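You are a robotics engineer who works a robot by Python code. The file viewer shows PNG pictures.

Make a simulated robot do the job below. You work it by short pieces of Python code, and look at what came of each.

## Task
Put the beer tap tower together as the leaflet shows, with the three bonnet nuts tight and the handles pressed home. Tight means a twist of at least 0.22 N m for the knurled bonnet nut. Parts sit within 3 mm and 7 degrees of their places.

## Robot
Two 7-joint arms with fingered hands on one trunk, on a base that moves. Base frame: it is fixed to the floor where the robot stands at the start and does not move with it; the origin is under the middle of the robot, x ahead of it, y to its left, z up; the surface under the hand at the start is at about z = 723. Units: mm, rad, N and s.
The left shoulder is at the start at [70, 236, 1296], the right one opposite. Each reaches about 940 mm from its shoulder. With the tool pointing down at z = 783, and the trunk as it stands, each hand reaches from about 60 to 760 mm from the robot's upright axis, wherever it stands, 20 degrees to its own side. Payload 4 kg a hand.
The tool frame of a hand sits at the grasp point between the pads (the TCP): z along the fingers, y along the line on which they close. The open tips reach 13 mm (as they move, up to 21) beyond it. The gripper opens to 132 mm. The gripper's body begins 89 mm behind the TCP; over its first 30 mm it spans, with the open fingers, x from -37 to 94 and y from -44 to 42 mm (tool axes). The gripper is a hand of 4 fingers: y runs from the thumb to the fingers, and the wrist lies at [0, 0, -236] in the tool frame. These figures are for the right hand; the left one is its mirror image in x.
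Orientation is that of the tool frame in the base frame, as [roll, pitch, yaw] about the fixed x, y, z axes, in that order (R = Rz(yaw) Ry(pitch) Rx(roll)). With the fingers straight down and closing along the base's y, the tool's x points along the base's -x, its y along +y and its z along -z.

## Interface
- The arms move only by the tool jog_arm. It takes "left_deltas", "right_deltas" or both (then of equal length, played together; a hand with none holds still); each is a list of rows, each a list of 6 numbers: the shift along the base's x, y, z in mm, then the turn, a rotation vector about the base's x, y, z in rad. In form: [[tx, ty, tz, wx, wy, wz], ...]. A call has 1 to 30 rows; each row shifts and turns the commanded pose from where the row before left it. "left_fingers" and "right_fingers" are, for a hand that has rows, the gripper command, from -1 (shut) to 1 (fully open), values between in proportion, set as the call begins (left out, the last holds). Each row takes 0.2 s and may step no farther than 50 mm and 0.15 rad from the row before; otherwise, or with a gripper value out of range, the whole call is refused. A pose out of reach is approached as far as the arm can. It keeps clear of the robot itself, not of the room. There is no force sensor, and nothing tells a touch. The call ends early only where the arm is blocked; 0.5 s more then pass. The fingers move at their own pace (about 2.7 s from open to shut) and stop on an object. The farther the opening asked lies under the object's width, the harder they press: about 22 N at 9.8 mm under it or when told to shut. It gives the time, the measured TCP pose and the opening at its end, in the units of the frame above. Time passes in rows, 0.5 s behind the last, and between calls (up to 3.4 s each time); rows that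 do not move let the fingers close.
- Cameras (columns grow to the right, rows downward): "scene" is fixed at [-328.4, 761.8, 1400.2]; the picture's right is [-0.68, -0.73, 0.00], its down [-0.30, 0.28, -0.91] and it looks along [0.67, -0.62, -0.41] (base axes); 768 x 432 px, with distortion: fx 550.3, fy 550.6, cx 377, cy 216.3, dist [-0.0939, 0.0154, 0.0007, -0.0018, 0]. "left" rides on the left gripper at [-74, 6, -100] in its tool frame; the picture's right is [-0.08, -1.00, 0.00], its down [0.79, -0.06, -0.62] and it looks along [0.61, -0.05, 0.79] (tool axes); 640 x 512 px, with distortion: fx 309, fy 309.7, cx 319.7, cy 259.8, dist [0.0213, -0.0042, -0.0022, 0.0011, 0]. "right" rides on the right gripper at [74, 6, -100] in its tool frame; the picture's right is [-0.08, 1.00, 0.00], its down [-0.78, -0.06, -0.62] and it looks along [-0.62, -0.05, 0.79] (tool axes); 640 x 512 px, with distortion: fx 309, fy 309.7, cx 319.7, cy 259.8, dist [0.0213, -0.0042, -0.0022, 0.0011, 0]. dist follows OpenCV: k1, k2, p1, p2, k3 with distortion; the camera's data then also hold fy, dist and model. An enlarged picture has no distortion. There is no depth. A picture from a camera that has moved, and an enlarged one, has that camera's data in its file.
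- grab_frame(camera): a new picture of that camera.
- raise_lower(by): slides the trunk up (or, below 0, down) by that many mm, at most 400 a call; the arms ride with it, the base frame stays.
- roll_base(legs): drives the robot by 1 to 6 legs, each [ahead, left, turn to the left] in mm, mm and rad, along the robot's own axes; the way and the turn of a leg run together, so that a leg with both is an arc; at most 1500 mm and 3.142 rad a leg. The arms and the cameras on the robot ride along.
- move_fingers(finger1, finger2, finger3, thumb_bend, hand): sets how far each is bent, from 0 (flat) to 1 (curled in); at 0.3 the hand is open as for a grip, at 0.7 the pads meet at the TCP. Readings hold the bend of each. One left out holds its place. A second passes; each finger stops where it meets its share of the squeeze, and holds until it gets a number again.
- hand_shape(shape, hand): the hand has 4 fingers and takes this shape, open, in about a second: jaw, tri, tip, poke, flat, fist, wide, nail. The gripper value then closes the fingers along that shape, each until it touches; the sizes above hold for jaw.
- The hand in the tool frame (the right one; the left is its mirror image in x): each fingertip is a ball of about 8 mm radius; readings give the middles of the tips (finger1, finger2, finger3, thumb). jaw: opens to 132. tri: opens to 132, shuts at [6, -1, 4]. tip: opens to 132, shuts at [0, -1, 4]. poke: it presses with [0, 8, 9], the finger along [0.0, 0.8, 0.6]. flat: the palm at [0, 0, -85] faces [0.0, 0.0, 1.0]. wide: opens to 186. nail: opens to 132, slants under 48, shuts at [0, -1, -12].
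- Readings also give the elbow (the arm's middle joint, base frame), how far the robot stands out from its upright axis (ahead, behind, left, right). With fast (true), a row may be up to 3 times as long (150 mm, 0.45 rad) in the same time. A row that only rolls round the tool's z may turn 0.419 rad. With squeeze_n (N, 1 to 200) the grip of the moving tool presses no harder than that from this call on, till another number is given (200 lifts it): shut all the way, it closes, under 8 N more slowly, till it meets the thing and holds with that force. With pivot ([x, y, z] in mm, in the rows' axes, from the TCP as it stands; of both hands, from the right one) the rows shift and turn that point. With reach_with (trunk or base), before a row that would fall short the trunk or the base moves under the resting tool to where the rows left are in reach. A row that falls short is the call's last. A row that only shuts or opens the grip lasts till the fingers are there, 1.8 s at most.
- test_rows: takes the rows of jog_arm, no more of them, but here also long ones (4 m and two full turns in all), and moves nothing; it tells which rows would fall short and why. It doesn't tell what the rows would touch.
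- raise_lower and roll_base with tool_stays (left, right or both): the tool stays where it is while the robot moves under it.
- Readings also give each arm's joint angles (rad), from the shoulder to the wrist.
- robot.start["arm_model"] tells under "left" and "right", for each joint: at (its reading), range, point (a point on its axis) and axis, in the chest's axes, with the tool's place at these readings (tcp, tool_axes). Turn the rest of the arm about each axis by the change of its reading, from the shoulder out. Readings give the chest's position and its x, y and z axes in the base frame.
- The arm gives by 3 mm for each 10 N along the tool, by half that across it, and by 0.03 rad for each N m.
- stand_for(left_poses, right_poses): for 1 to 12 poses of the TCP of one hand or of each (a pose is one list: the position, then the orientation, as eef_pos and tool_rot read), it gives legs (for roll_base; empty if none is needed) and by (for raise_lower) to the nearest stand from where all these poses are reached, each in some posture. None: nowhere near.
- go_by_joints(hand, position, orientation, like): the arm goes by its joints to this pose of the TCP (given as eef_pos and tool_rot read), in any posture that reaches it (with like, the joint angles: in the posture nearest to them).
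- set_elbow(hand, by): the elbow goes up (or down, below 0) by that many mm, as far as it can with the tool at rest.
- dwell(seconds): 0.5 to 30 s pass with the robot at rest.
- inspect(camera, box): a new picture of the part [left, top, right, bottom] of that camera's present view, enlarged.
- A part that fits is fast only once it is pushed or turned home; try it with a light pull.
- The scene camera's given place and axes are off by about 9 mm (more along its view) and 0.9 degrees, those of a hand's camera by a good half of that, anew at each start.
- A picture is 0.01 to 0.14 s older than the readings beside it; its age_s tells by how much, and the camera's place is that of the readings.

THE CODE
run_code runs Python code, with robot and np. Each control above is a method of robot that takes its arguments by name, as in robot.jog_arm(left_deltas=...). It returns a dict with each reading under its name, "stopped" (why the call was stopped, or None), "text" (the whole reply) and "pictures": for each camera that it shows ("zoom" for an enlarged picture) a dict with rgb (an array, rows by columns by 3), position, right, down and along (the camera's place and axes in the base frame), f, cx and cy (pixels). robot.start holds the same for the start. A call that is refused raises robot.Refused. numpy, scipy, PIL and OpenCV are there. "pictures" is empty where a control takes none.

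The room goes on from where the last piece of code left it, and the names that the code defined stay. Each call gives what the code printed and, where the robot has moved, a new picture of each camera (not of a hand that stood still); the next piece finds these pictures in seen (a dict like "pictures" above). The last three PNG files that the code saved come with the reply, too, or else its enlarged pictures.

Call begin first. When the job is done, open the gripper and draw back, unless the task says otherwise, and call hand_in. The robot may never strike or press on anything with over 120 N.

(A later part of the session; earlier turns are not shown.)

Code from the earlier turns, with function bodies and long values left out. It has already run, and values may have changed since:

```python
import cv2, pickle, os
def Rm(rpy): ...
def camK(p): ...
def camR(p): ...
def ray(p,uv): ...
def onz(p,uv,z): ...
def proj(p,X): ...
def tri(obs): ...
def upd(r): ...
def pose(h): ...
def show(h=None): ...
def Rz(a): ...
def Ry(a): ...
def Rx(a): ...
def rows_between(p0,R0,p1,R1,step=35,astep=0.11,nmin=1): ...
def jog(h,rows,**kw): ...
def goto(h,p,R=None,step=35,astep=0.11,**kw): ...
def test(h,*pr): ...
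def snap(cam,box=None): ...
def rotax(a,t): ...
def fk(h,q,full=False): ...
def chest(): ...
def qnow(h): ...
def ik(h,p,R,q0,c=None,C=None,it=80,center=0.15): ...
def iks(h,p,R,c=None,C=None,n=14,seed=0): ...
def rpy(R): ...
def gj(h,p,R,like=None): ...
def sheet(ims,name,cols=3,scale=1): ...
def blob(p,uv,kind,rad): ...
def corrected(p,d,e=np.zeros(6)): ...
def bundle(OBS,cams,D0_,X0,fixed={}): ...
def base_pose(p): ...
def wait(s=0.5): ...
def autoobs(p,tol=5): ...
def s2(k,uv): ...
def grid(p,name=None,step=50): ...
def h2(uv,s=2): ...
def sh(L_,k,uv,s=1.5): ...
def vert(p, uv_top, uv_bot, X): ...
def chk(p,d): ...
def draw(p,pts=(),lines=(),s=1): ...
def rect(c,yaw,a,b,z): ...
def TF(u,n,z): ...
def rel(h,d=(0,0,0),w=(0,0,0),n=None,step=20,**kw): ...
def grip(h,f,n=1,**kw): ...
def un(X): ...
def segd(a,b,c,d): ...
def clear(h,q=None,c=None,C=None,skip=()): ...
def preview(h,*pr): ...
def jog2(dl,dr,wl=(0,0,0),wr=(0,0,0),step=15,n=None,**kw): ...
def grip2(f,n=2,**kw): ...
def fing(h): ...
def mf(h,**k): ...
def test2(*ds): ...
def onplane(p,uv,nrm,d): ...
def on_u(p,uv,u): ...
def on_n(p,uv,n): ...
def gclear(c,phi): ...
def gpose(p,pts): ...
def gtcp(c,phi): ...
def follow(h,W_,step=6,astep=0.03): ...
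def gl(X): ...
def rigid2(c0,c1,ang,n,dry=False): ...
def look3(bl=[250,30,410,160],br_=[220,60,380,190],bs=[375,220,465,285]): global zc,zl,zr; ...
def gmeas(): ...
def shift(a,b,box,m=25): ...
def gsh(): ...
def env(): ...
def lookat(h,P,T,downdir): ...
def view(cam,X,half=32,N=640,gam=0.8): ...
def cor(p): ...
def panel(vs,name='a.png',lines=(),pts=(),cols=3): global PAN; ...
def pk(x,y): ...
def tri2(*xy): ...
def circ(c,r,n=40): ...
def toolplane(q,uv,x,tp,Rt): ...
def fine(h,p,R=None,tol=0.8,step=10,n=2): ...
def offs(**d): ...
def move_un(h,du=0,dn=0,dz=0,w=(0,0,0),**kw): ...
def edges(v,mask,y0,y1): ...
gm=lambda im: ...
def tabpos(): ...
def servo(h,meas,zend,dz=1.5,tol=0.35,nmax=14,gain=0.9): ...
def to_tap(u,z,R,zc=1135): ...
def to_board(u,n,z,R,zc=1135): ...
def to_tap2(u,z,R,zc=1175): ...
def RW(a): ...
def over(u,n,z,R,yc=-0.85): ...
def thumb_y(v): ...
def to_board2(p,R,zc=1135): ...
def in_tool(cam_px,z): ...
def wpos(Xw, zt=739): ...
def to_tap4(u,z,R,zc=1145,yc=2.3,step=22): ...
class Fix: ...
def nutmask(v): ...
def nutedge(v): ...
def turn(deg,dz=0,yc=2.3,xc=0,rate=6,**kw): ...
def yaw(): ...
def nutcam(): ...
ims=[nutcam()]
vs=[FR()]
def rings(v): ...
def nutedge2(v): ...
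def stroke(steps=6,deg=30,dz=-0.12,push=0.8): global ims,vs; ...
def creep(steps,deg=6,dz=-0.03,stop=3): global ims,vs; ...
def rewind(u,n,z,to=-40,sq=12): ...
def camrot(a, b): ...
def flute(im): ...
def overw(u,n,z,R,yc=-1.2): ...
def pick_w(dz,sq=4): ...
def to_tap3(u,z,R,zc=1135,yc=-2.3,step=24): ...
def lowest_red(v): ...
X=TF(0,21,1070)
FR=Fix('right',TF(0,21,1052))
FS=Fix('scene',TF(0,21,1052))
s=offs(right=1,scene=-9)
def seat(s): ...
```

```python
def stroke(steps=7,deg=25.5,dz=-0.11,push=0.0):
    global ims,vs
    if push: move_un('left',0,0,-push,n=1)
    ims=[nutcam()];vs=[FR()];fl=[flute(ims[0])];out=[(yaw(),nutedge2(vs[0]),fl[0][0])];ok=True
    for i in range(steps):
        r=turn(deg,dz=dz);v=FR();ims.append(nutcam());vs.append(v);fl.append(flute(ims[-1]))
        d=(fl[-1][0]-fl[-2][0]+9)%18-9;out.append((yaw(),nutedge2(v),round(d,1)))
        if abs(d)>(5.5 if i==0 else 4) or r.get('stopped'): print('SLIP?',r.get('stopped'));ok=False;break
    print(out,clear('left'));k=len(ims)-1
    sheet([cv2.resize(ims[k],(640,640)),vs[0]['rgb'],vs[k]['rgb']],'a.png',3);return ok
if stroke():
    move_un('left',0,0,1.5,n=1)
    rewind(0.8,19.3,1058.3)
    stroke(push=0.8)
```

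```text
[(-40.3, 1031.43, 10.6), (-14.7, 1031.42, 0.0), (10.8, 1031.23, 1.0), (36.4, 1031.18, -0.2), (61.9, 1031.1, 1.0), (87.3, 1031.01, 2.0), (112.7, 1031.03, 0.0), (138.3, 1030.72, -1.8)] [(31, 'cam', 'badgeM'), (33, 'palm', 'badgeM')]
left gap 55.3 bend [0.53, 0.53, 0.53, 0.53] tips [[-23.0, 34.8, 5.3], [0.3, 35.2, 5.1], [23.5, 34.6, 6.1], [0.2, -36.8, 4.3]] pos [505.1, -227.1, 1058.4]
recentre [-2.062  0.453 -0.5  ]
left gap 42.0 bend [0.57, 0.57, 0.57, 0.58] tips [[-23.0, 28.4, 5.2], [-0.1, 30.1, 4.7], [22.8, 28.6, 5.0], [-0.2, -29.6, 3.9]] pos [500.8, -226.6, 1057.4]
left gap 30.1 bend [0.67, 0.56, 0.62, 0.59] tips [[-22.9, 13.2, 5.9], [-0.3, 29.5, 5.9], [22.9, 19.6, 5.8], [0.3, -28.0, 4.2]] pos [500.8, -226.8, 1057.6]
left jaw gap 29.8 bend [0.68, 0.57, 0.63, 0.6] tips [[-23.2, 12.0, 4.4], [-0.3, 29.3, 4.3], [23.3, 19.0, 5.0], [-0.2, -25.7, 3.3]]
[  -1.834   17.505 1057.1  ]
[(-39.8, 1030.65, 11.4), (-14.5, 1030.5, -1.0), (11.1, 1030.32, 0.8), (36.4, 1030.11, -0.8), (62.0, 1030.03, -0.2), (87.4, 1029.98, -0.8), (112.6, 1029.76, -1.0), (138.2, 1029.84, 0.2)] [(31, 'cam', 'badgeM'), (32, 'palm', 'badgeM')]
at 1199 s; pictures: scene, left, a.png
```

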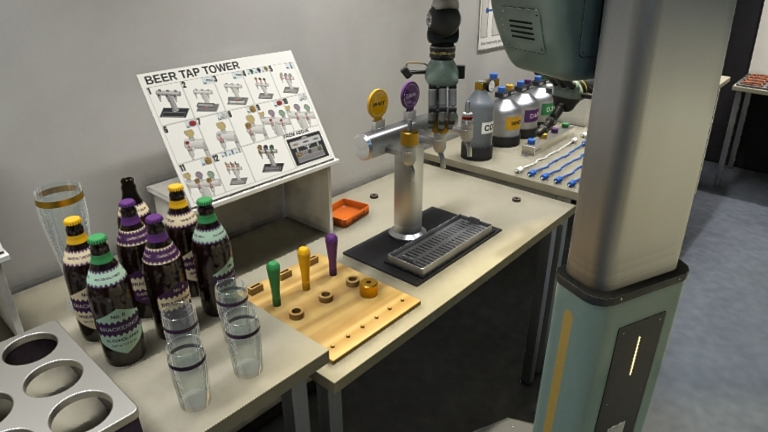

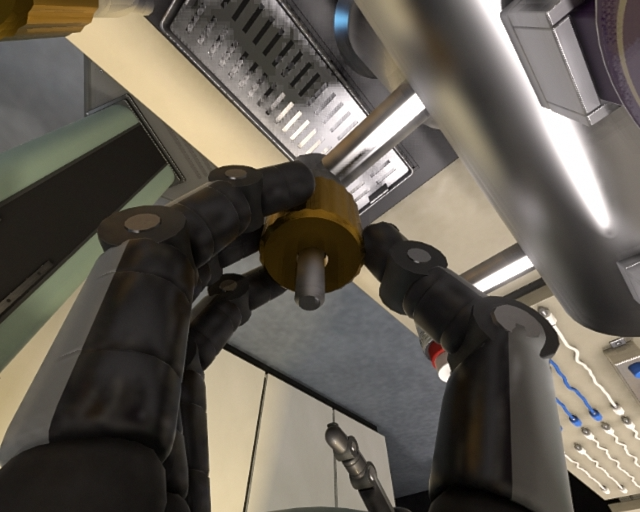

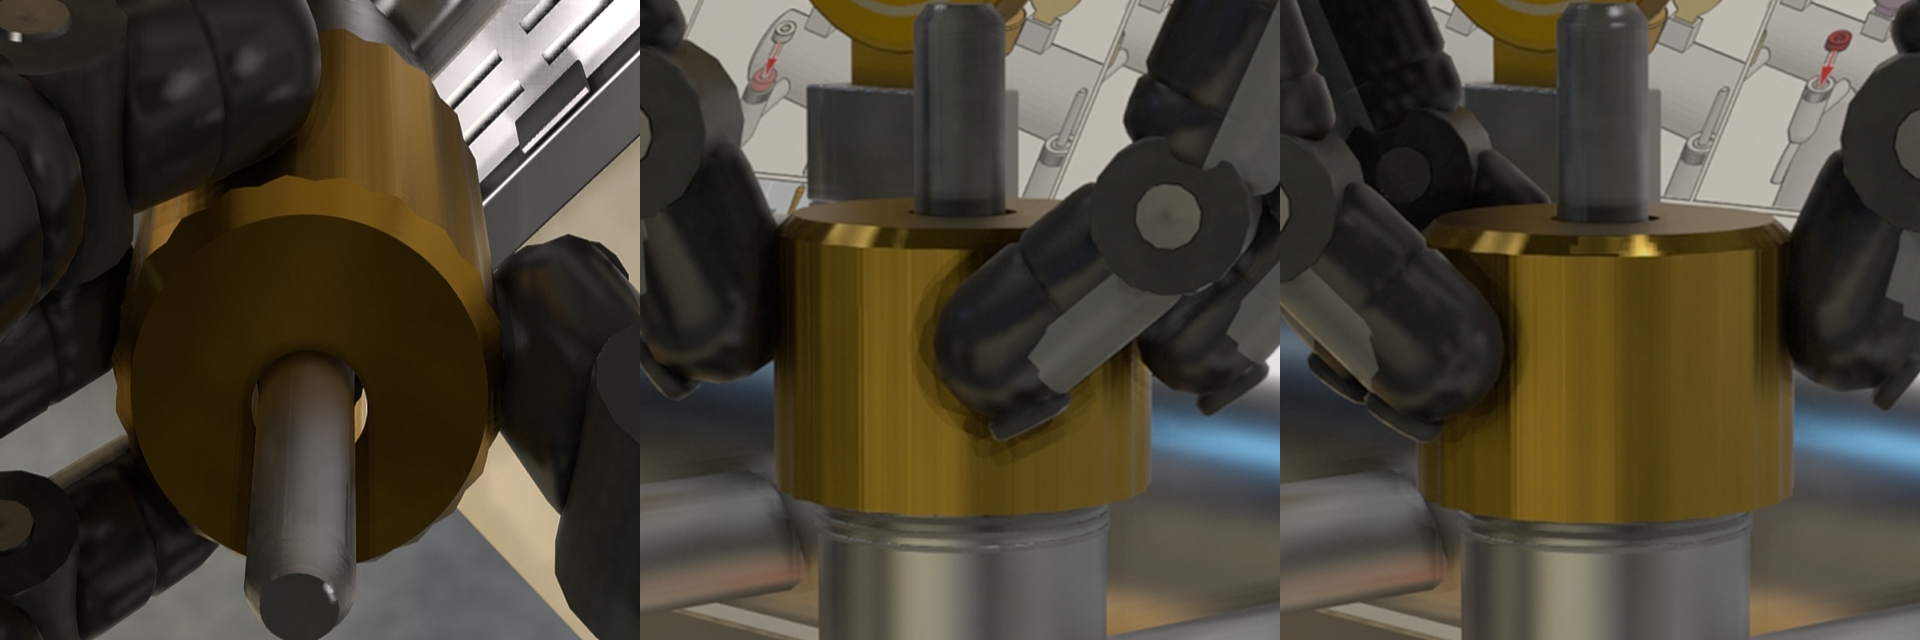

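```python
def rewind2(dx=0,dy=0,dz=0,to=-40,sq=12):
    grip('left',-0.15,3)
    turn(to-yaw(),rate=18);wait()
    R_=pose('left')[1];d=R_[:,0]*dx+R_[:,1]*dy+[0,0,dz]
    if np.linalg.norm(d)>0.3: rel('left',d,n=1)
    grip('left',-0.35,2,squeeze_n=sq);r=grip('left',-1,3);r=wait();t=r['left_fingertips'];print(un(pose('left')[0]),t)
    return float(np.clip((t[2][1]-t[0][1]-1)*0.17,-1.2,1.2))
dx=1.2;dzz=1.5
for k in range(3):
    dx=rewind2(dx=dx,dz=dzz);dzz=0.0
    if not stroke(dz=-0.11): break
```

```text
left gap 56.7 bend [0.53, 0.52, 0.53, 0.52] tips [[-22.7, 35.5, 4.0], [0.0, 37.4, 5.3], [23.4, 36.0, 4.2], [-0.3, -37.6, 3.3]] pos [504.3, -227.1, 1056.1]
left gap 43.0 bend [0.57, 0.57, 0.57, 0.57] tips [[-22.9, 29.0, 4.7], [-0.4, 30.0, 4.9], [22.7, 30.7, 4.7], [0.9, -30.9, 2.5]] pos [502.4, -224.6, 1058.3]
left gap 28.8 bend [0.66, 0.57, 0.64, 0.59] tips [[-23.5, 15.3, 6.6], [-0.4, 30.0, 4.9], [23.0, 17.5, 6.1], [0.0, -27.9, 3.7]] pos [502.3, -223.6, 1058.8]
[   0.687   19.548 1058.9  ] [[-23.1, 11.2, 7.4], [-0.4, 30.0, 4.9], [23.0, 17.5, 6.1], [0.0, -27.9, 3.7]]
[(-39.8, 1030.09, 15.9), (-14.3, 1029.86, -1.0), (11.2, 1029.63, -2.7), (36.7, 1029.87, 0.0), (62.3, 1029.42, 0.0), (87.8, 1029.33, -1.0), (113.3, 1029.33, -0.8), (138.7, 1028.96, 0.0)] [(32, 'cam', 'badgeM'), (32, 'palm', 'badgeM')]
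left gap 57.3 bend [0.53, 0.52, 0.53, 0.53] tips [[-23.1, 35.9, 5.1], [0.2, 38.1, 5.0], [22.9, 35.4, 4.9], [0.3, -37.8, 3.2]] pos [506.9, -228.0, 1059.6]
left gap 42.7 bend [0.57, 0.57, 0.57, 0.57] tips [[-23.0, 28.3, 4.8], [-0.7, 30.3, 4.7], [22.7, 28.8, 5.7], [0.0, -30.2, 3.2]] pos [503.6, -224.7, 1058.2]
left gap 29.7 bend [0.66, 0.57, 0.65, 0.58] tips [[-23.5, 14.1, 6.0], [0.0, 29.0, 6.2], [22.3, 15.1, 5.7], [-0.4, -29.6, 2.6]] pos [503.1, -224.4, 1059.3]
[  -0.934   19.698 1060.4  ] [[-23.6, 10.8, 7.2], [0.0, 29.0, 6.2], [22.3, 15.1, 5.7], [-0.4, -29.6, 2.6]]
[(-39.6, 1029.32, 14.9), (-14.5, 1029.22, -3.0), (11.1, 1029.02, -1.0), (36.7, 1028.91, 1.0), (62.0, 1028.72, -1.0), (87.5, 1028.6, 0.0), (113.2, 1028.35, -0.7), (138.7, 1028.44, -0.3)] [(31, 'cam', 'badgeM'), (32, 'palm', 'badgeM')]
left gap 57.1 bend [0.53, 0.52, 0.53, 0.52] tips [[-22.8, 36.0, 5.0], [-0.8, 37.0, 5.0], [22.9, 35.7, 4.6], [-0.1, -38.3, 3.5]] pos [506.2, -227.3, 1059.1]
left gap 43.2 bend [0.57, 0.57, 0.57, 0.57] tips [[-23.0, 28.7, 5.5], [-0.3, 30.0, 5.0], [22.6, 28.6, 5.8], [-0.5, -30.7, 3.1]] pos [501.6, -222.6, 1058.7]
left gap 28.8 bend [0.66, 0.57, 0.65, 0.59] tips [[-23.4, 13.6, 6.7], [-0.3, 29.6, 5.8], [23.3, 16.2, 4.7], [-0.6, -28.2, 3.8]] pos [503.8, -223.9, 1058.3]
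[   0.395   20.525 1058.2  ] [[-23.5, 12.0, 6.8], [-0.5, 28.1, 5.7], [23.3, 16.2, 4.7], [0.1, -27.2, 2.9]]
[(-40.0, 1028.59, 13.2), (-14.6, 1028.34, -1.0), (11.2, 1028.17, -2.0), (36.6, 1027.97, 0.2), (62.3, 1028.0, 0.0), (87.6, 1027.88, -1.0), (113.3, 1027.75, 0.0), (138.6, 1027.45, -3.0)] [(32, 'cam', 'badgeM'), (34, 'palm', 'badgeM')]
at 1255 s; pictures: scene, a.png
```

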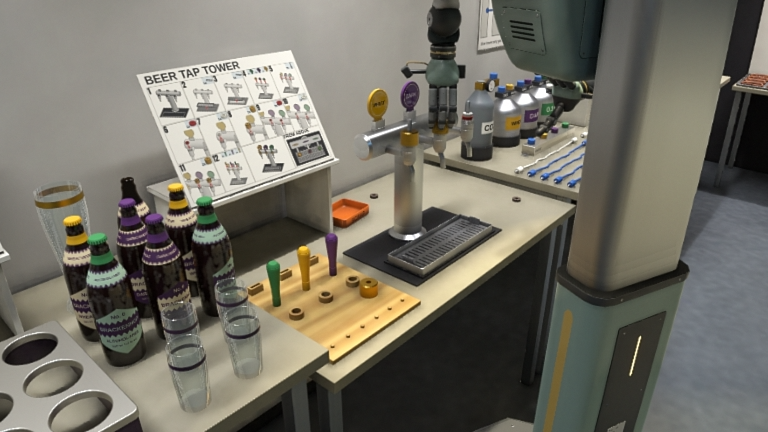

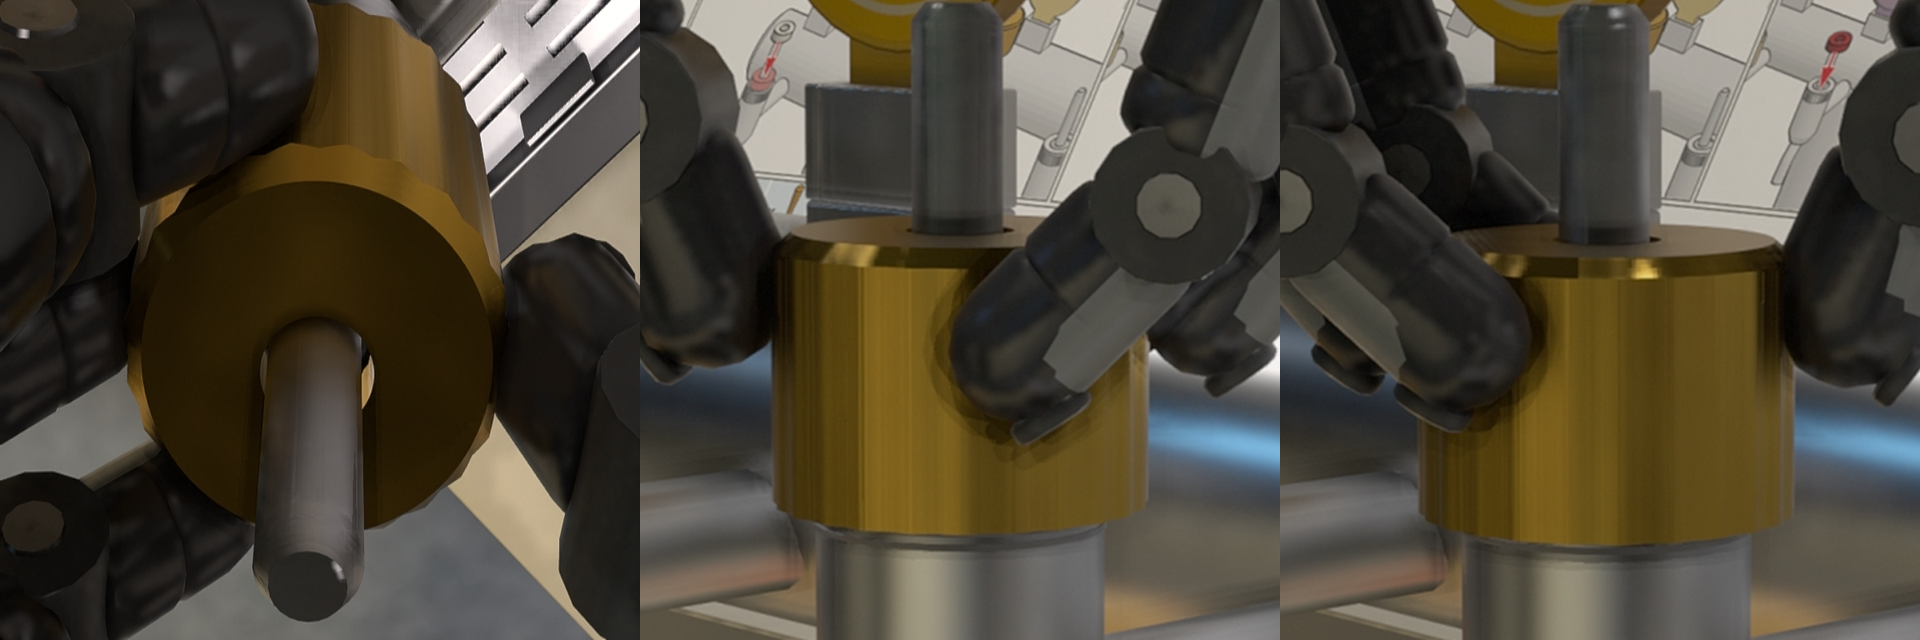

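```python
def creep(steps,deg=6,dz=-0.03,stop=2,lagmax=None):
    global ims,vs
    ims=[nutcam()];vs=[FR()];fl=[flute(ims[0])];tot=0;cnt=0;y0=yaw();out=[];res='end';lags=[]
    for i in range(steps):
        r=turn(deg,dz=dz,rate=3);v=FR();ims.append(nutcam());vs.append(v);fl.append(flute(ims[-1]))
        d=(fl[-1][0]-fl[-2][0]+9)%18-9;tot+=d;lag=y0+deg*(i+1)-yaw();lags.append(lag)
        out.append('%.0f e%.2f s%.1f lag%.1f'%(yaw(),nutedge2(v),d,lag))
        cnt=cnt+1 if (d<-deg*0.65 and i>0) else 0
        if cnt>=stop or r.get('stopped'): res='slips';break
        if lagmax and len(lags)>1 and np.mean(lags[-2:])>lagmax: res='lag';break
    print('; '.join(out));print(res,'hand',deg*(i+1),'slip',round(tot,1));k=len(ims)-1
    sheet([cv2.resize(ims[k],(640,640)),vs[0]['rgb'],vs[k]['rgb']],'a.png',3);return res
dx=rewind2(dx=dx,dz=-1.5)
res=creep(29)
```

```text
left gap 57.2 bend [0.53, 0.52, 0.53, 0.52] tips [[-22.8, 35.8, 5.0], [-0.3, 36.5, 4.9], [23.0, 35.5, 5.5], [0.5, -38.4, 3.3]] pos [507.0, -226.8, 1058.5]
left gap 43.2 bend [0.57, 0.57, 0.57, 0.57] tips [[-22.8, 28.7, 4.7], [0.0, 30.5, 4.9], [23.0, 29.5, 5.3], [-0.6, -31.1, 3.6]] pos [503.5, -223.9, 1056.3]
left gap 28.7 bend [0.65, 0.57, 0.66, 0.59] tips [[-23.0, 15.1, 5.5], [-0.4, 29.2, 4.8], [23.1, 14.2, 5.9], [0.1, -27.9, 2.5]] pos [504.1, -223.3, 1057.9]
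[  -0.196   21.475 1058.6  ] [[-23.4, 13.9, 7.2], [-0.4, 29.2, 4.8], [22.9, 15.5, 5.9], [0.1, -27.9, 2.5]]
-34 e1027.68 s-1.0 lag0.0; -28 e1027.76 s-2.7 lag0.1; -22 e1027.52 s1.0 lag0.2; -16 e1027.63 s0.0 lag0.3; -10 e1027.52 s0.0 lag-0.2; -4 e1027.71 s0.0 lag0.1; 2 e1027.49 s-1.0 lag0.3; 8 e1027.42 s0.0 lag0.3; 14 e1027.33 s0.0 lag0.1; 20 e1027.49 s-1.0 lag0.0; 26 e1027.29 s1.0 lag0.2; 32 e1027.50 s0.2 lag0.1; 38 e1027.30 s-1.2 lag0.0; 44 e1027.34 s0.0 lag0.2; 50 e1027.33 s1.0 lag0.3; 56 e1027.30 s-1.0 lag0.5; 62 e1027.25 s0.0 lag0.4; 68 e1027.25 s0.0 lag0.2; 74 e1027.24 s-1.8 lag0.3; 80 e1027.10 s1.0 lag-0.1; 86 e1027.11 s4.0 lag0.2; 92 e1027.13 s-2.0 lag0.3; 98 e1027.12 s7.0 lag0.4; 104 e1027.10 s-9.0 lag0.2; 110 e1027.18 s-1.2 lag0.4; 116 e1026.99 s0.0 lag0.4; 122 e1027.07 s-1.0 lag0.5; 127 e1026.81 s0.0 lag0.6; 134 e1026.86 s-1.0 lag0.4
end hand 174 slip -8.7
at 1283 s; pictures: scene, left, a.png
```

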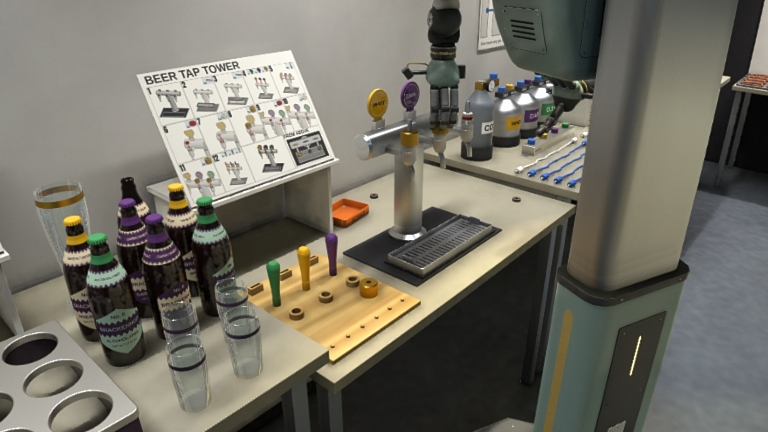

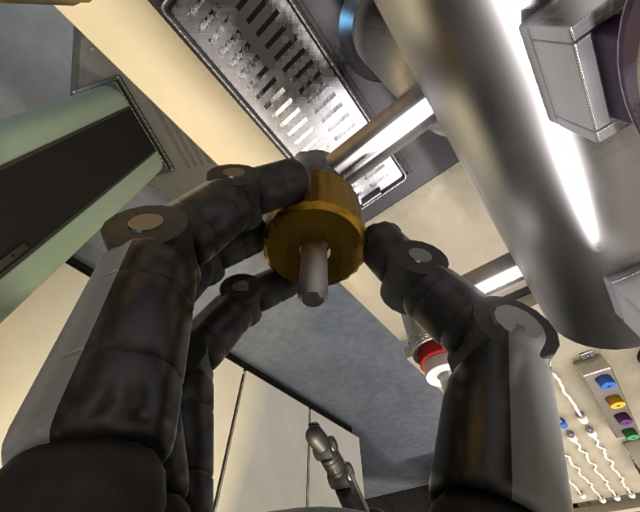

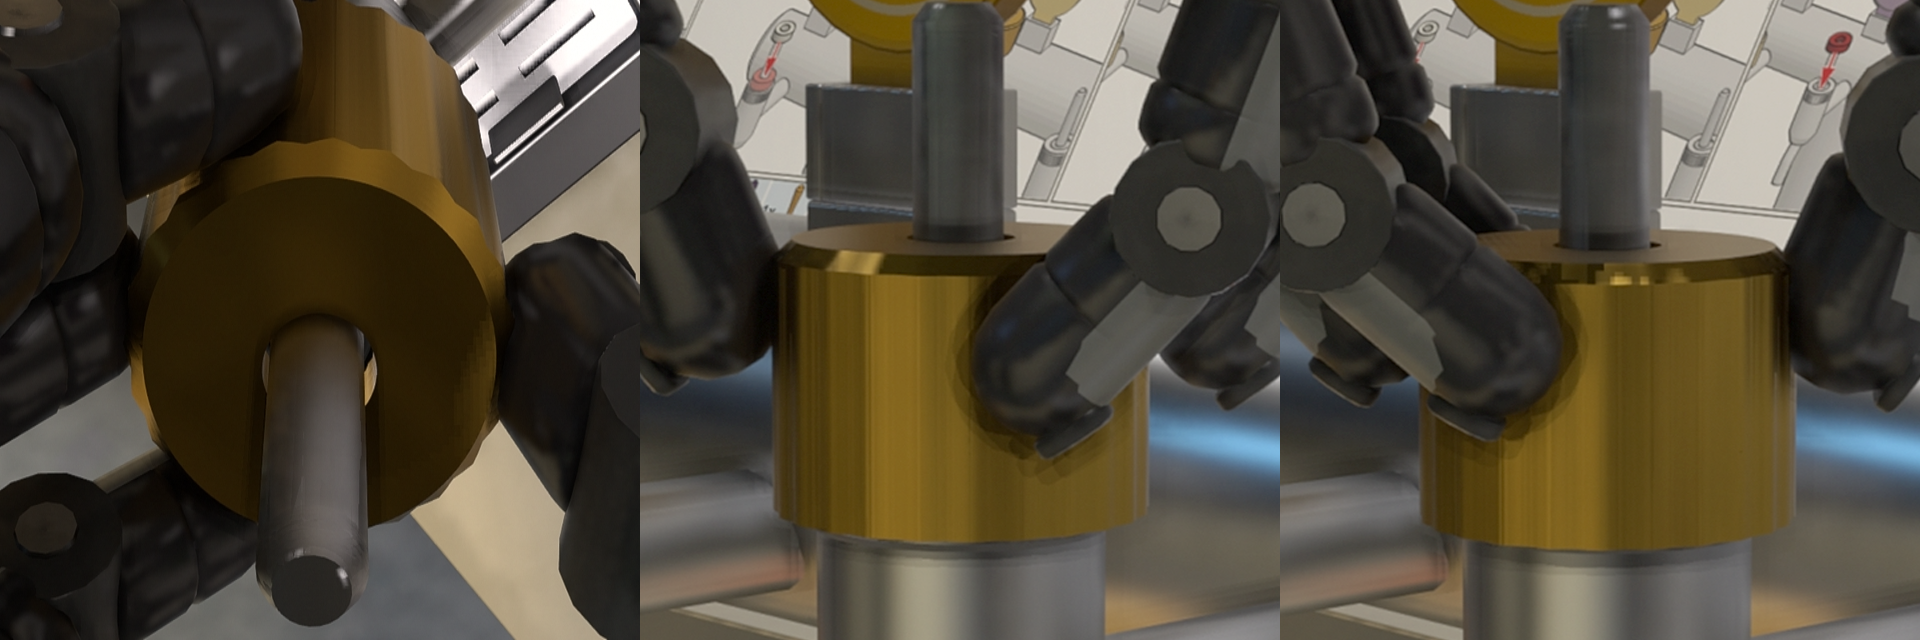

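```python
dx=rewind2(dx=0,dz=-1.0)
grip('left',-1,3,squeeze_n=18);wait()
res=creep(24,deg=5,dz=0,lagmax=0.95)
a=snap('left');ya=yaw()
grip('left',-0.15,3);b=snap('left')
print(ya,yaw(),'release',camrot(a,b))
```

```text
left gap 57.5 bend [0.53, 0.52, 0.53, 0.53] tips [[-23.5, 35.7, 4.3], [0.9, 37.3, 5.4], [23.2, 36.4, 4.9], [0.3, -38.0, 3.2]] pos [506.3, -225.9, 1057.5]
left gap 42.3 bend [0.57, 0.57, 0.57, 0.57] tips [[-22.6, 29.2, 5.5], [-0.4, 30.0, 5.1], [22.8, 30.3, 4.9], [-0.2, -31.1, 4.3]] pos [503.6, -222.9, 1057.2]
left gap 29.8 bend [0.64, 0.57, 0.67, 0.59] tips [[-22.0, 17.8, 6.4], [-0.4, 30.0, 5.1], [23.3, 12.5, 6.1], [0.5, -29.1, 2.9]] pos [503.2, -221.8, 1055.5]
[   2.866   20.957 1055.5  ] [[-23.1, 17.6, 5.4], [0.8, 29.1, 4.7], [22.9, 11.1, 7.4], [-0.2, -26.2, 4.4]]
left gap 26.1 bend [0.65, 0.58, 0.69, 0.6] tips [[-23.7, 16.4, 5.6], [0.2, 28.2, 5.2], [22.7, 10.9, 6.1], [0.1, -26.1, 3.8]] pos [503.4, -221.6, 1055.1]
-36 e1027.08 s-5.8 lag0.4; -31 e1026.90 s-7.0 lag0.4; -26 e1027.11 s8.0 lag0.4; -21 e1026.81 s7.0 lag0.5; -16 e1027.10 s-2.2 lag0.6; -11 e1026.98 s-1.0 lag0.5; -6 e1027.12 s7.0 lag0.5; -1 e1026.99 s8.2 lag0.5; 4 e1027.14 s-4.8 lag0.4; 9 e1026.99 s2.0 lag0.6; 14 e1027.20 s-2.0 lag0.8; 19 e1027.01 s3.0 lag0.9; 24 e1027.16 s2.0 lag0.8; 29 e1027.27 s-5.0 lag1.2
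lag hand 70 slip 9.4
left gap 57.0 bend [0.53, 0.52, 0.53, 0.52] tips [[-22.8, 35.4, 4.4], [-0.2, 37.2, 5.4], [23.2, 35.8, 4.7], [0.2, -38.0, 2.7]] pos [505.8, -221.9, 1058.3]
28.6 30.0 release (array([-0.038, -0.414, -1.396]), array([-3.92,  1.62,  1.  ]), 171, 1.271)
at 1305 s; pictures: scene, left, a.png
```

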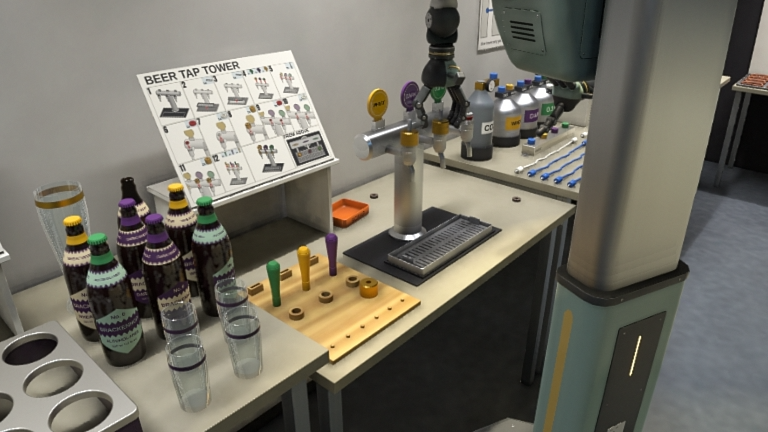

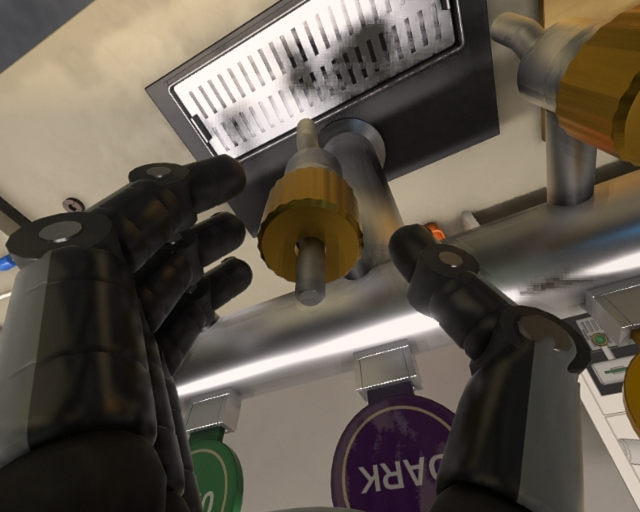

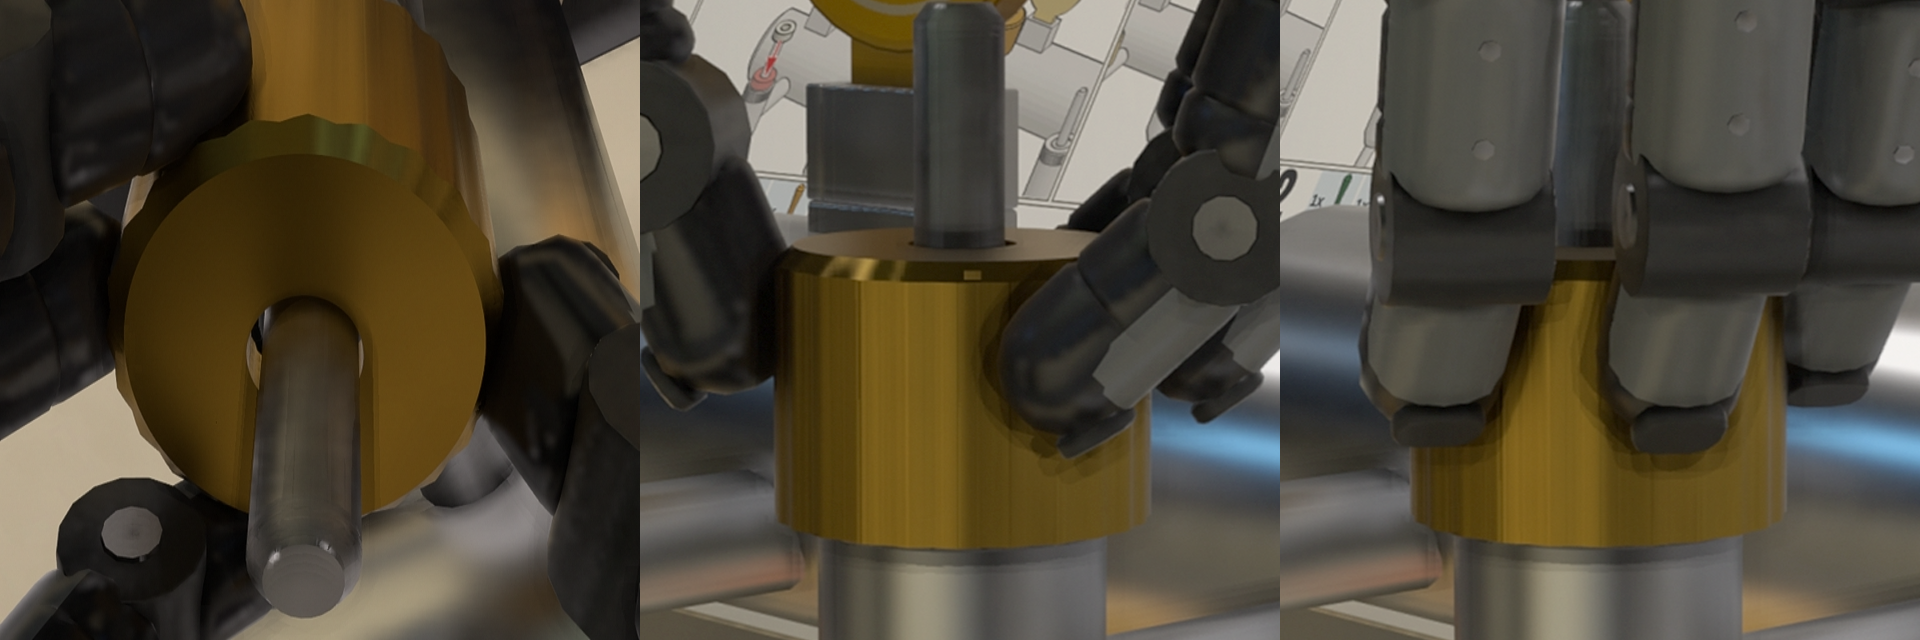

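```python
def flute(im):
    a=cv2.resize(im,(640,640)).astype(np.float32);g=cv2.GaussianBlur(np.log(a+12),(0,0),1.2)
    gy=np.sqrt((np.gradient(g,axis=0)**2).sum(2));gy=np.minimum(gy,0.05)
    th=np.arange(-17,38,0.5)[None,None,None,:];cx=np.arange(298,332,4.)[:,None,None,None];y0=np.arange(105,190,1.)[None,:,None,None];ph=np.arange(0,18,0.5)[None,None,:,None]
    rr=195-7.0*(1-np.abs(((th-ph)/18.)%1-0.5)*2)
    x=cx+rr*np.sin(np.radians(th))+0*y0;y=y0+205-rr*1.05*np.cos(np.radians(th))+0*cx
    sc=gy[np.round(y).astype(int),np.round(x).astype(int)].mean(-1);i,j,k=np.unravel_index(sc.argmax(),sc.shape)
    c=cx.ravel()[i];return round(float(ph.ravel()[k]+np.degrees((c-315)/195.)),1),(int(c),int(y0.ravel()[j])),round(float(sc.max()*100),2)
print([flute(i) for i in ims])
R_=pose('left')[1];rel('left',-R_[:,0]*2.2+[0,0,-2],n=2)
print(flute(nutcam()))
grip('left',-0.35,2,squeeze_n=12);grip('left',-1,3);wait()
q0=qnow('left');res=creep(5,deg=5,dz=0,stop=4)
a=snap('left');ya=yaw();qa=qnow('left')
grip('left',-0.15,3);b=snap('left')
print(ya,yaw(),qnow('left')-qa,'release',camrot(a,b))
```

```text
[(13.4, (318, 121), 5.0), (10.4, (318, 121), 4.98), (7.4, (318, 121), 4.9), (7.4, (318, 121), 4.99), (8.4, (318, 120), 4.98), (3.6, (322, 113), 4.99), (3.1, (322, 111), 5.0), (19.1, (322, 108), 4.99), (13.2, (314, 118), 4.96), (3.5, (310, 118), 4.93), (2.5, (310, 116), 4.94), (1.4, (306, 115), 5.0), (-0.1, (306, 114), 4.93), (-1.1, (306, 115), 4.83), (-3.3, (302, 112), 4.75)]
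(11.0, (298, 159), 4.77)
left gap 42.1 bend [0.57, 0.56, 0.57, 0.57] tips [[-23.2, 29.2, 5.3], [0.6, 30.1, 5.0], [23.3, 29.3, 5.4], [0.6, -30.7, 4.6]] pos [504.4, -221.7, 1055.9]
left gap 29.3 bend [0.66, 0.57, 0.63, 0.6] tips [[-22.9, 15.7, 4.6], [0.6, 30.1, 5.0], [23.0, 19.8, 4.3], [0.6, -25.2, 3.2]] pos [504.4, -221.8, 1055.7]
34 e1026.62 s-4.0 lag0.6; 39 e1026.52 s-7.5 lag0.8; 44 e1026.94 s-6.2 lag0.6; 49 e1027.03 s-5.5 lag0.5; 54 e1026.96 s-5.5 lag0.5
slips hand 25 slip -28.7
left gap 56.8 bend [0.53, 0.52, 0.53, 0.53] tips [[-23.4, 35.5, 4.8], [-0.1, 37.4, 4.3], [23.2, 37.2, 4.7], [-0.2, -37.7, 2.9]] pos [504.3, -222.0, 1053.9]
54.4 54.9 [ 0.    -0.002 -0.002 -0.001  0.     0.002 -0.009] release (array([ 0.236, -0.117, -0.118]), array([ 0.5 , -0.26, -5.9 ]), 95, 1.6)
at 1315 s; pictures: scene, left, a.png
```

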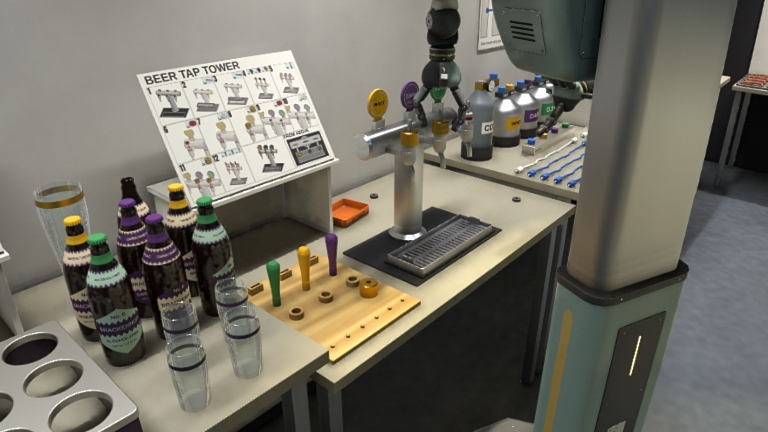

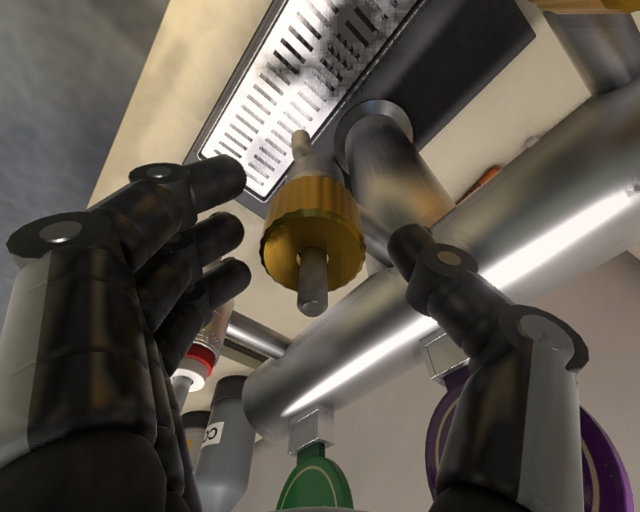

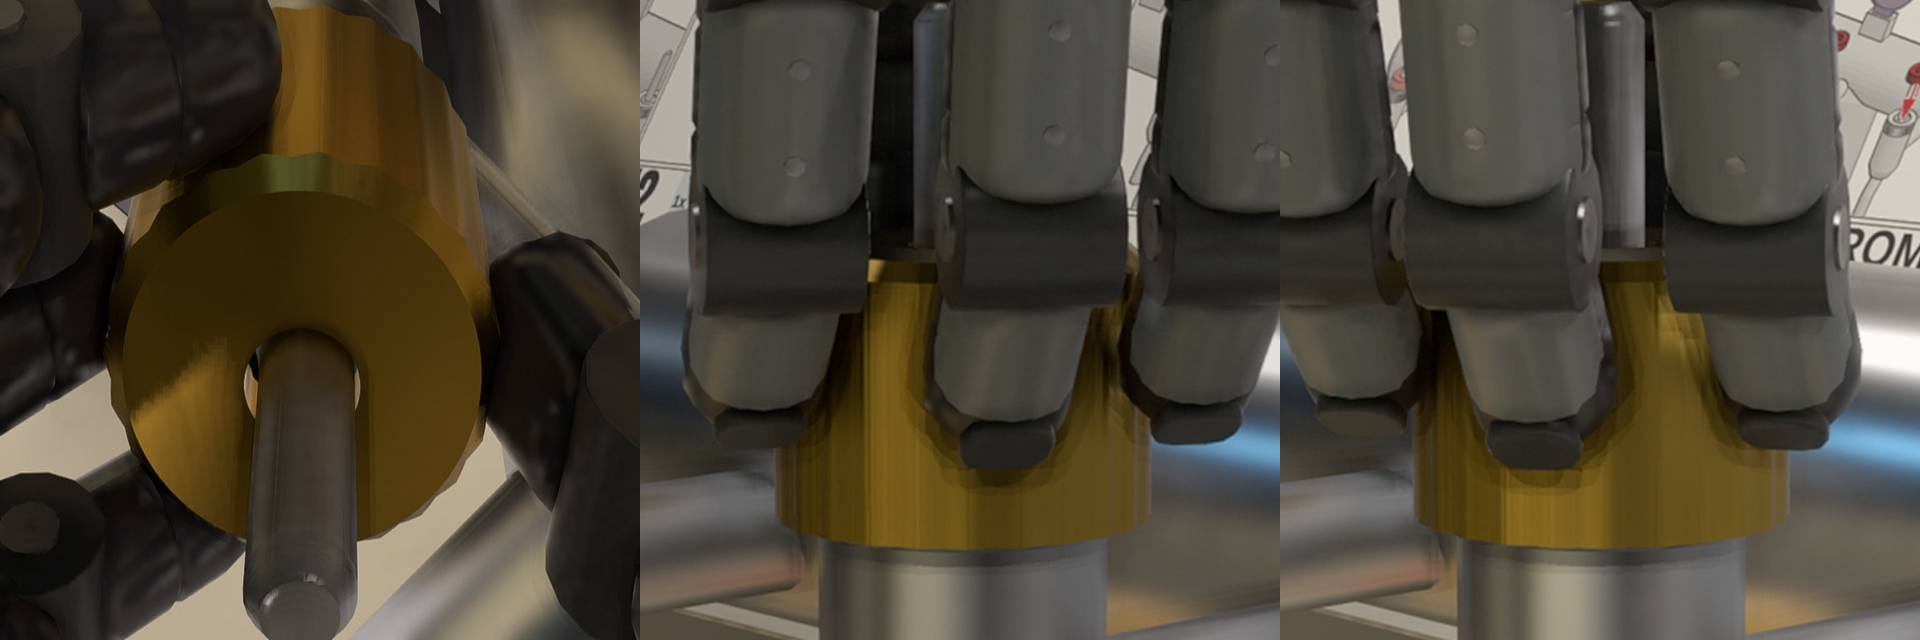

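```python
move_un('left',0,0,75,n=5);wait()
v1=[FR(),FS()]
grip('left',-0.1,2)
R=RW(50)
to_board2(over(299.9,-14.5,800,R,1.5),R,zc=1140)
fine('left',over(299.9,-14.5,756.5,R,1.5),R)
Xn=TF(299.9,-14.5,750)
panel(v1+[view('left',Xn,45)])
```

```text
left gap 58.9 bend [0.52, 0.52, 0.52, 0.52] tips [[-23.0, 37.1, 5.0], [-0.3, 37.5, 5.5], [23.2, 37.2, 4.7], [0.0, -39.4, 3.3]] pos [504.4, -222.7, 1128.5]
left preview worst (82, 'palm', 'badgeM') q [ 0.929  1.021 -1.948  1.884 -0.717 -0.564  0.208] ok
err [-1.159 -1.523  1.7  ]
[299.011 -14.186 802.   ]
left err [-0.159  1.377 -0.6  ] [ 0.105 -0.023  0.094]
left at [302.041 -13.3   756.1  ]
at 1327 s; pictures: scene, left, a.png
```

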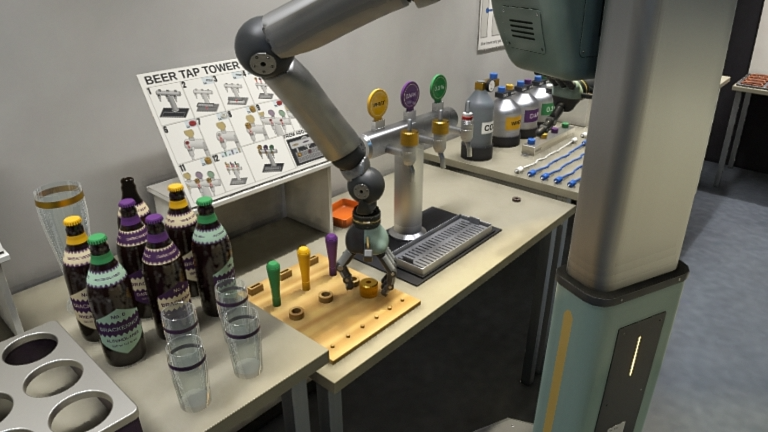

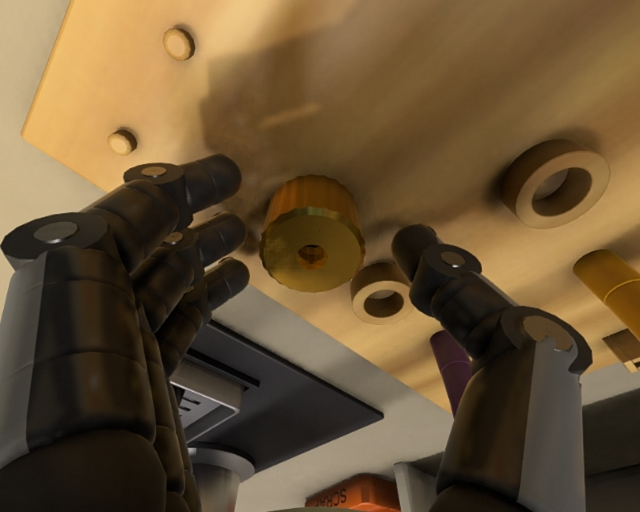

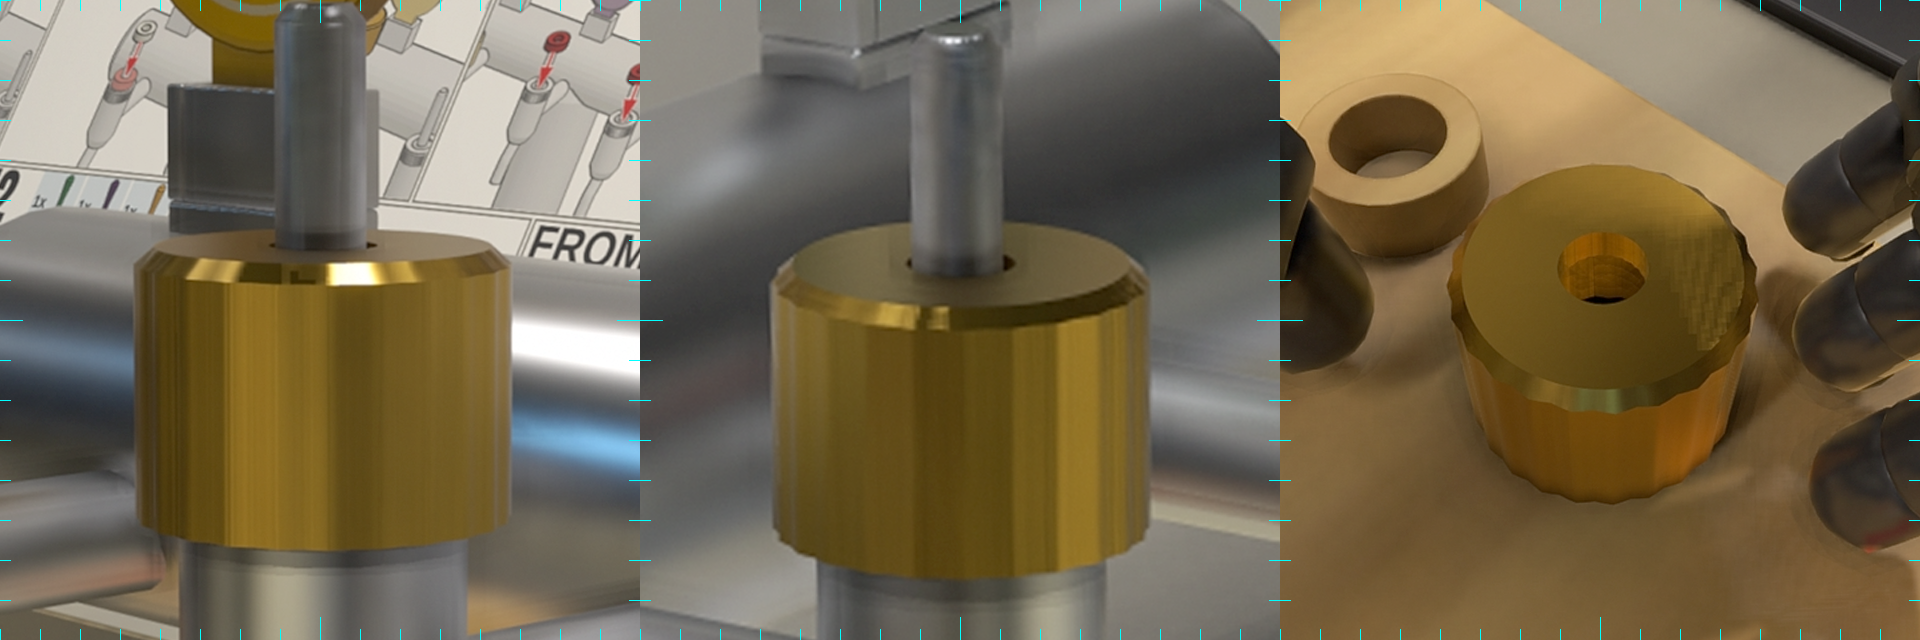

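```python
grip('left',-0.3,2,squeeze_n=12);grip('left',-0.45,2);grip('left',-1,3);wait();fing('left')
move_un('left',0,0,30,n=4);move_un('left',10,0,90,n=5);wait();fing('left')
to_tap4(-120.5,1120,RW(-40))
X=TF(-120,21,1100)
panel([view('left',X,35),view('right',X,35),view('scene',X,35)])
```

```text
left gap 45.2 bend [0.56, 0.56, 0.56, 0.56] tips [[-23.0, 31.3, 5.6], [0.5, 30.9, 5.6], [22.5, 31.3, 4.8], [-0.1, -30.6, 2.5]] pos [441.6, 73.0, 755.7]
left gap 36.0 bend [0.61, 0.58, 0.62, 0.59] tips [[-22.9, 22.9, 4.3], [-0.8, 28.8, 5.5], [23.3, 22.0, 3.9], [0.2, -26.0, 3.1]] pos [441.9, 73.4, 755.8]
left gap 32.5 bend [0.65, 0.58, 0.63, 0.6] tips [[-22.4, 18.1, 3.5], [-0.8, 28.8, 5.5], [23.0, 20.2, 4.6], [0.4, -24.7, 2.6]] pos [442.0, 73.6, 756.0]
left jaw gap 32.5 bend [0.65, 0.58, 0.63, 0.6] tips [[-22.4, 18.1, 3.5], [-0.8, 28.8, 5.5], [23.0, 20.2, 4.6], [0.4, -24.7, 2.6]]
left jaw gap 32.0 bend [0.65, 0.58, 0.63, 0.6] tips [[-22.6, 16.7, 2.7], [-0.8, 28.8, 5.5], [23.0, 20.2, 4.6], [0.4, -24.7, 2.6]]
left preview worst (74, 'palm', 'badgeR') q [ 1.894 -0.062 -1.986  1.526 -1.149  0.342  2.701] ok
err [-1.767 -1.489 -0.2  ]
left jaw gap 31.9 bend [0.65, 0.58, 0.63, 0.6] tips [[-22.6, 16.7, 2.7], [-0.8, 28.8, 5.5], [22.7, 18.2, 4.4], [0.4, -24.7, 2.6]]
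[-119.558   17.67  1119.6  ] [ 1.841 -0.031 -1.902  1.534 -1.236  0.276  2.674]
at 1344 s; pictures: scene, left, a.png
```

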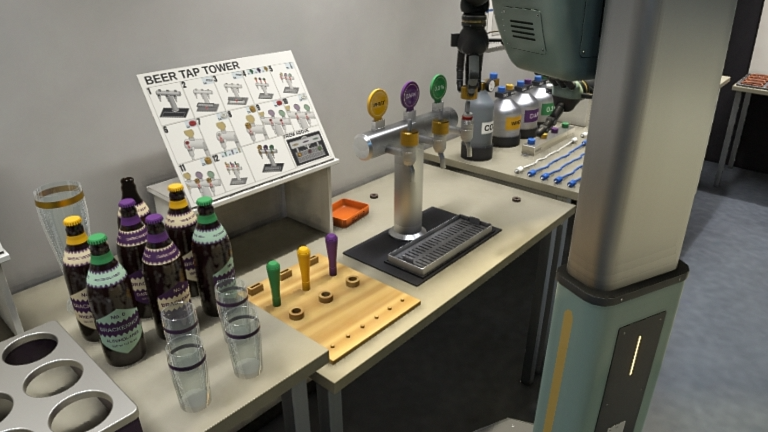

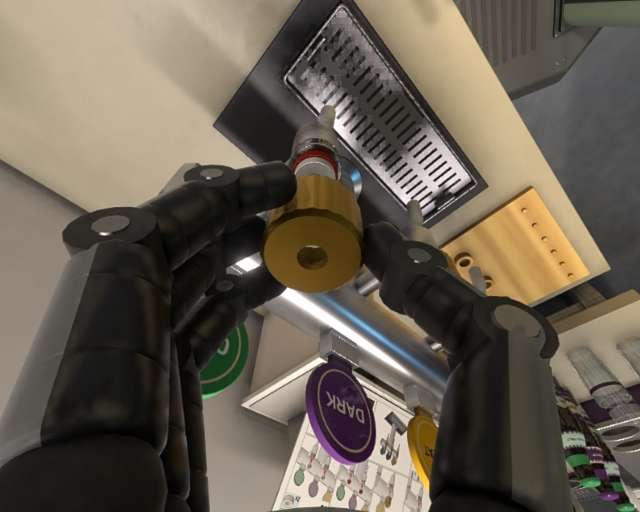

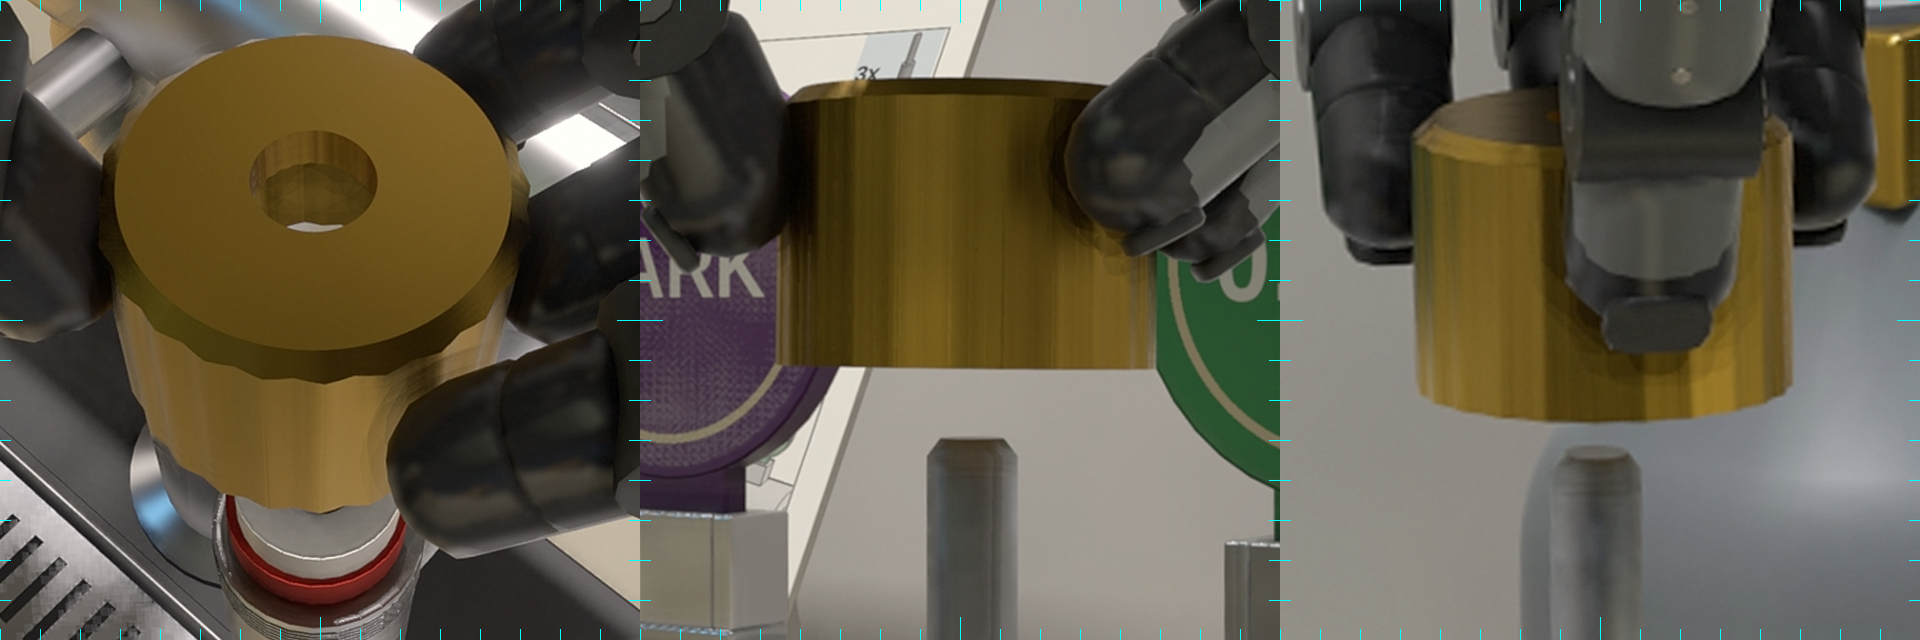

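```python
s=offs(right=-6,scene=5)
move_un('left',-s[0],-s[1],-6,n=4);move_un('left',0,0,-22,n=8);wait();print(un(pose('left')[0]))
X=TF(-120,21,1070)
panel([view('left',TF(-120,21,1088),35),view('right',X,35),view('scene',X,35)])
```

```text
offset u,n [ 0.251 -0.803] res [-0.  0.]
[-119.135   18.513 1092.   ]
at 1347 s; pictures: scene, left, a.png
```

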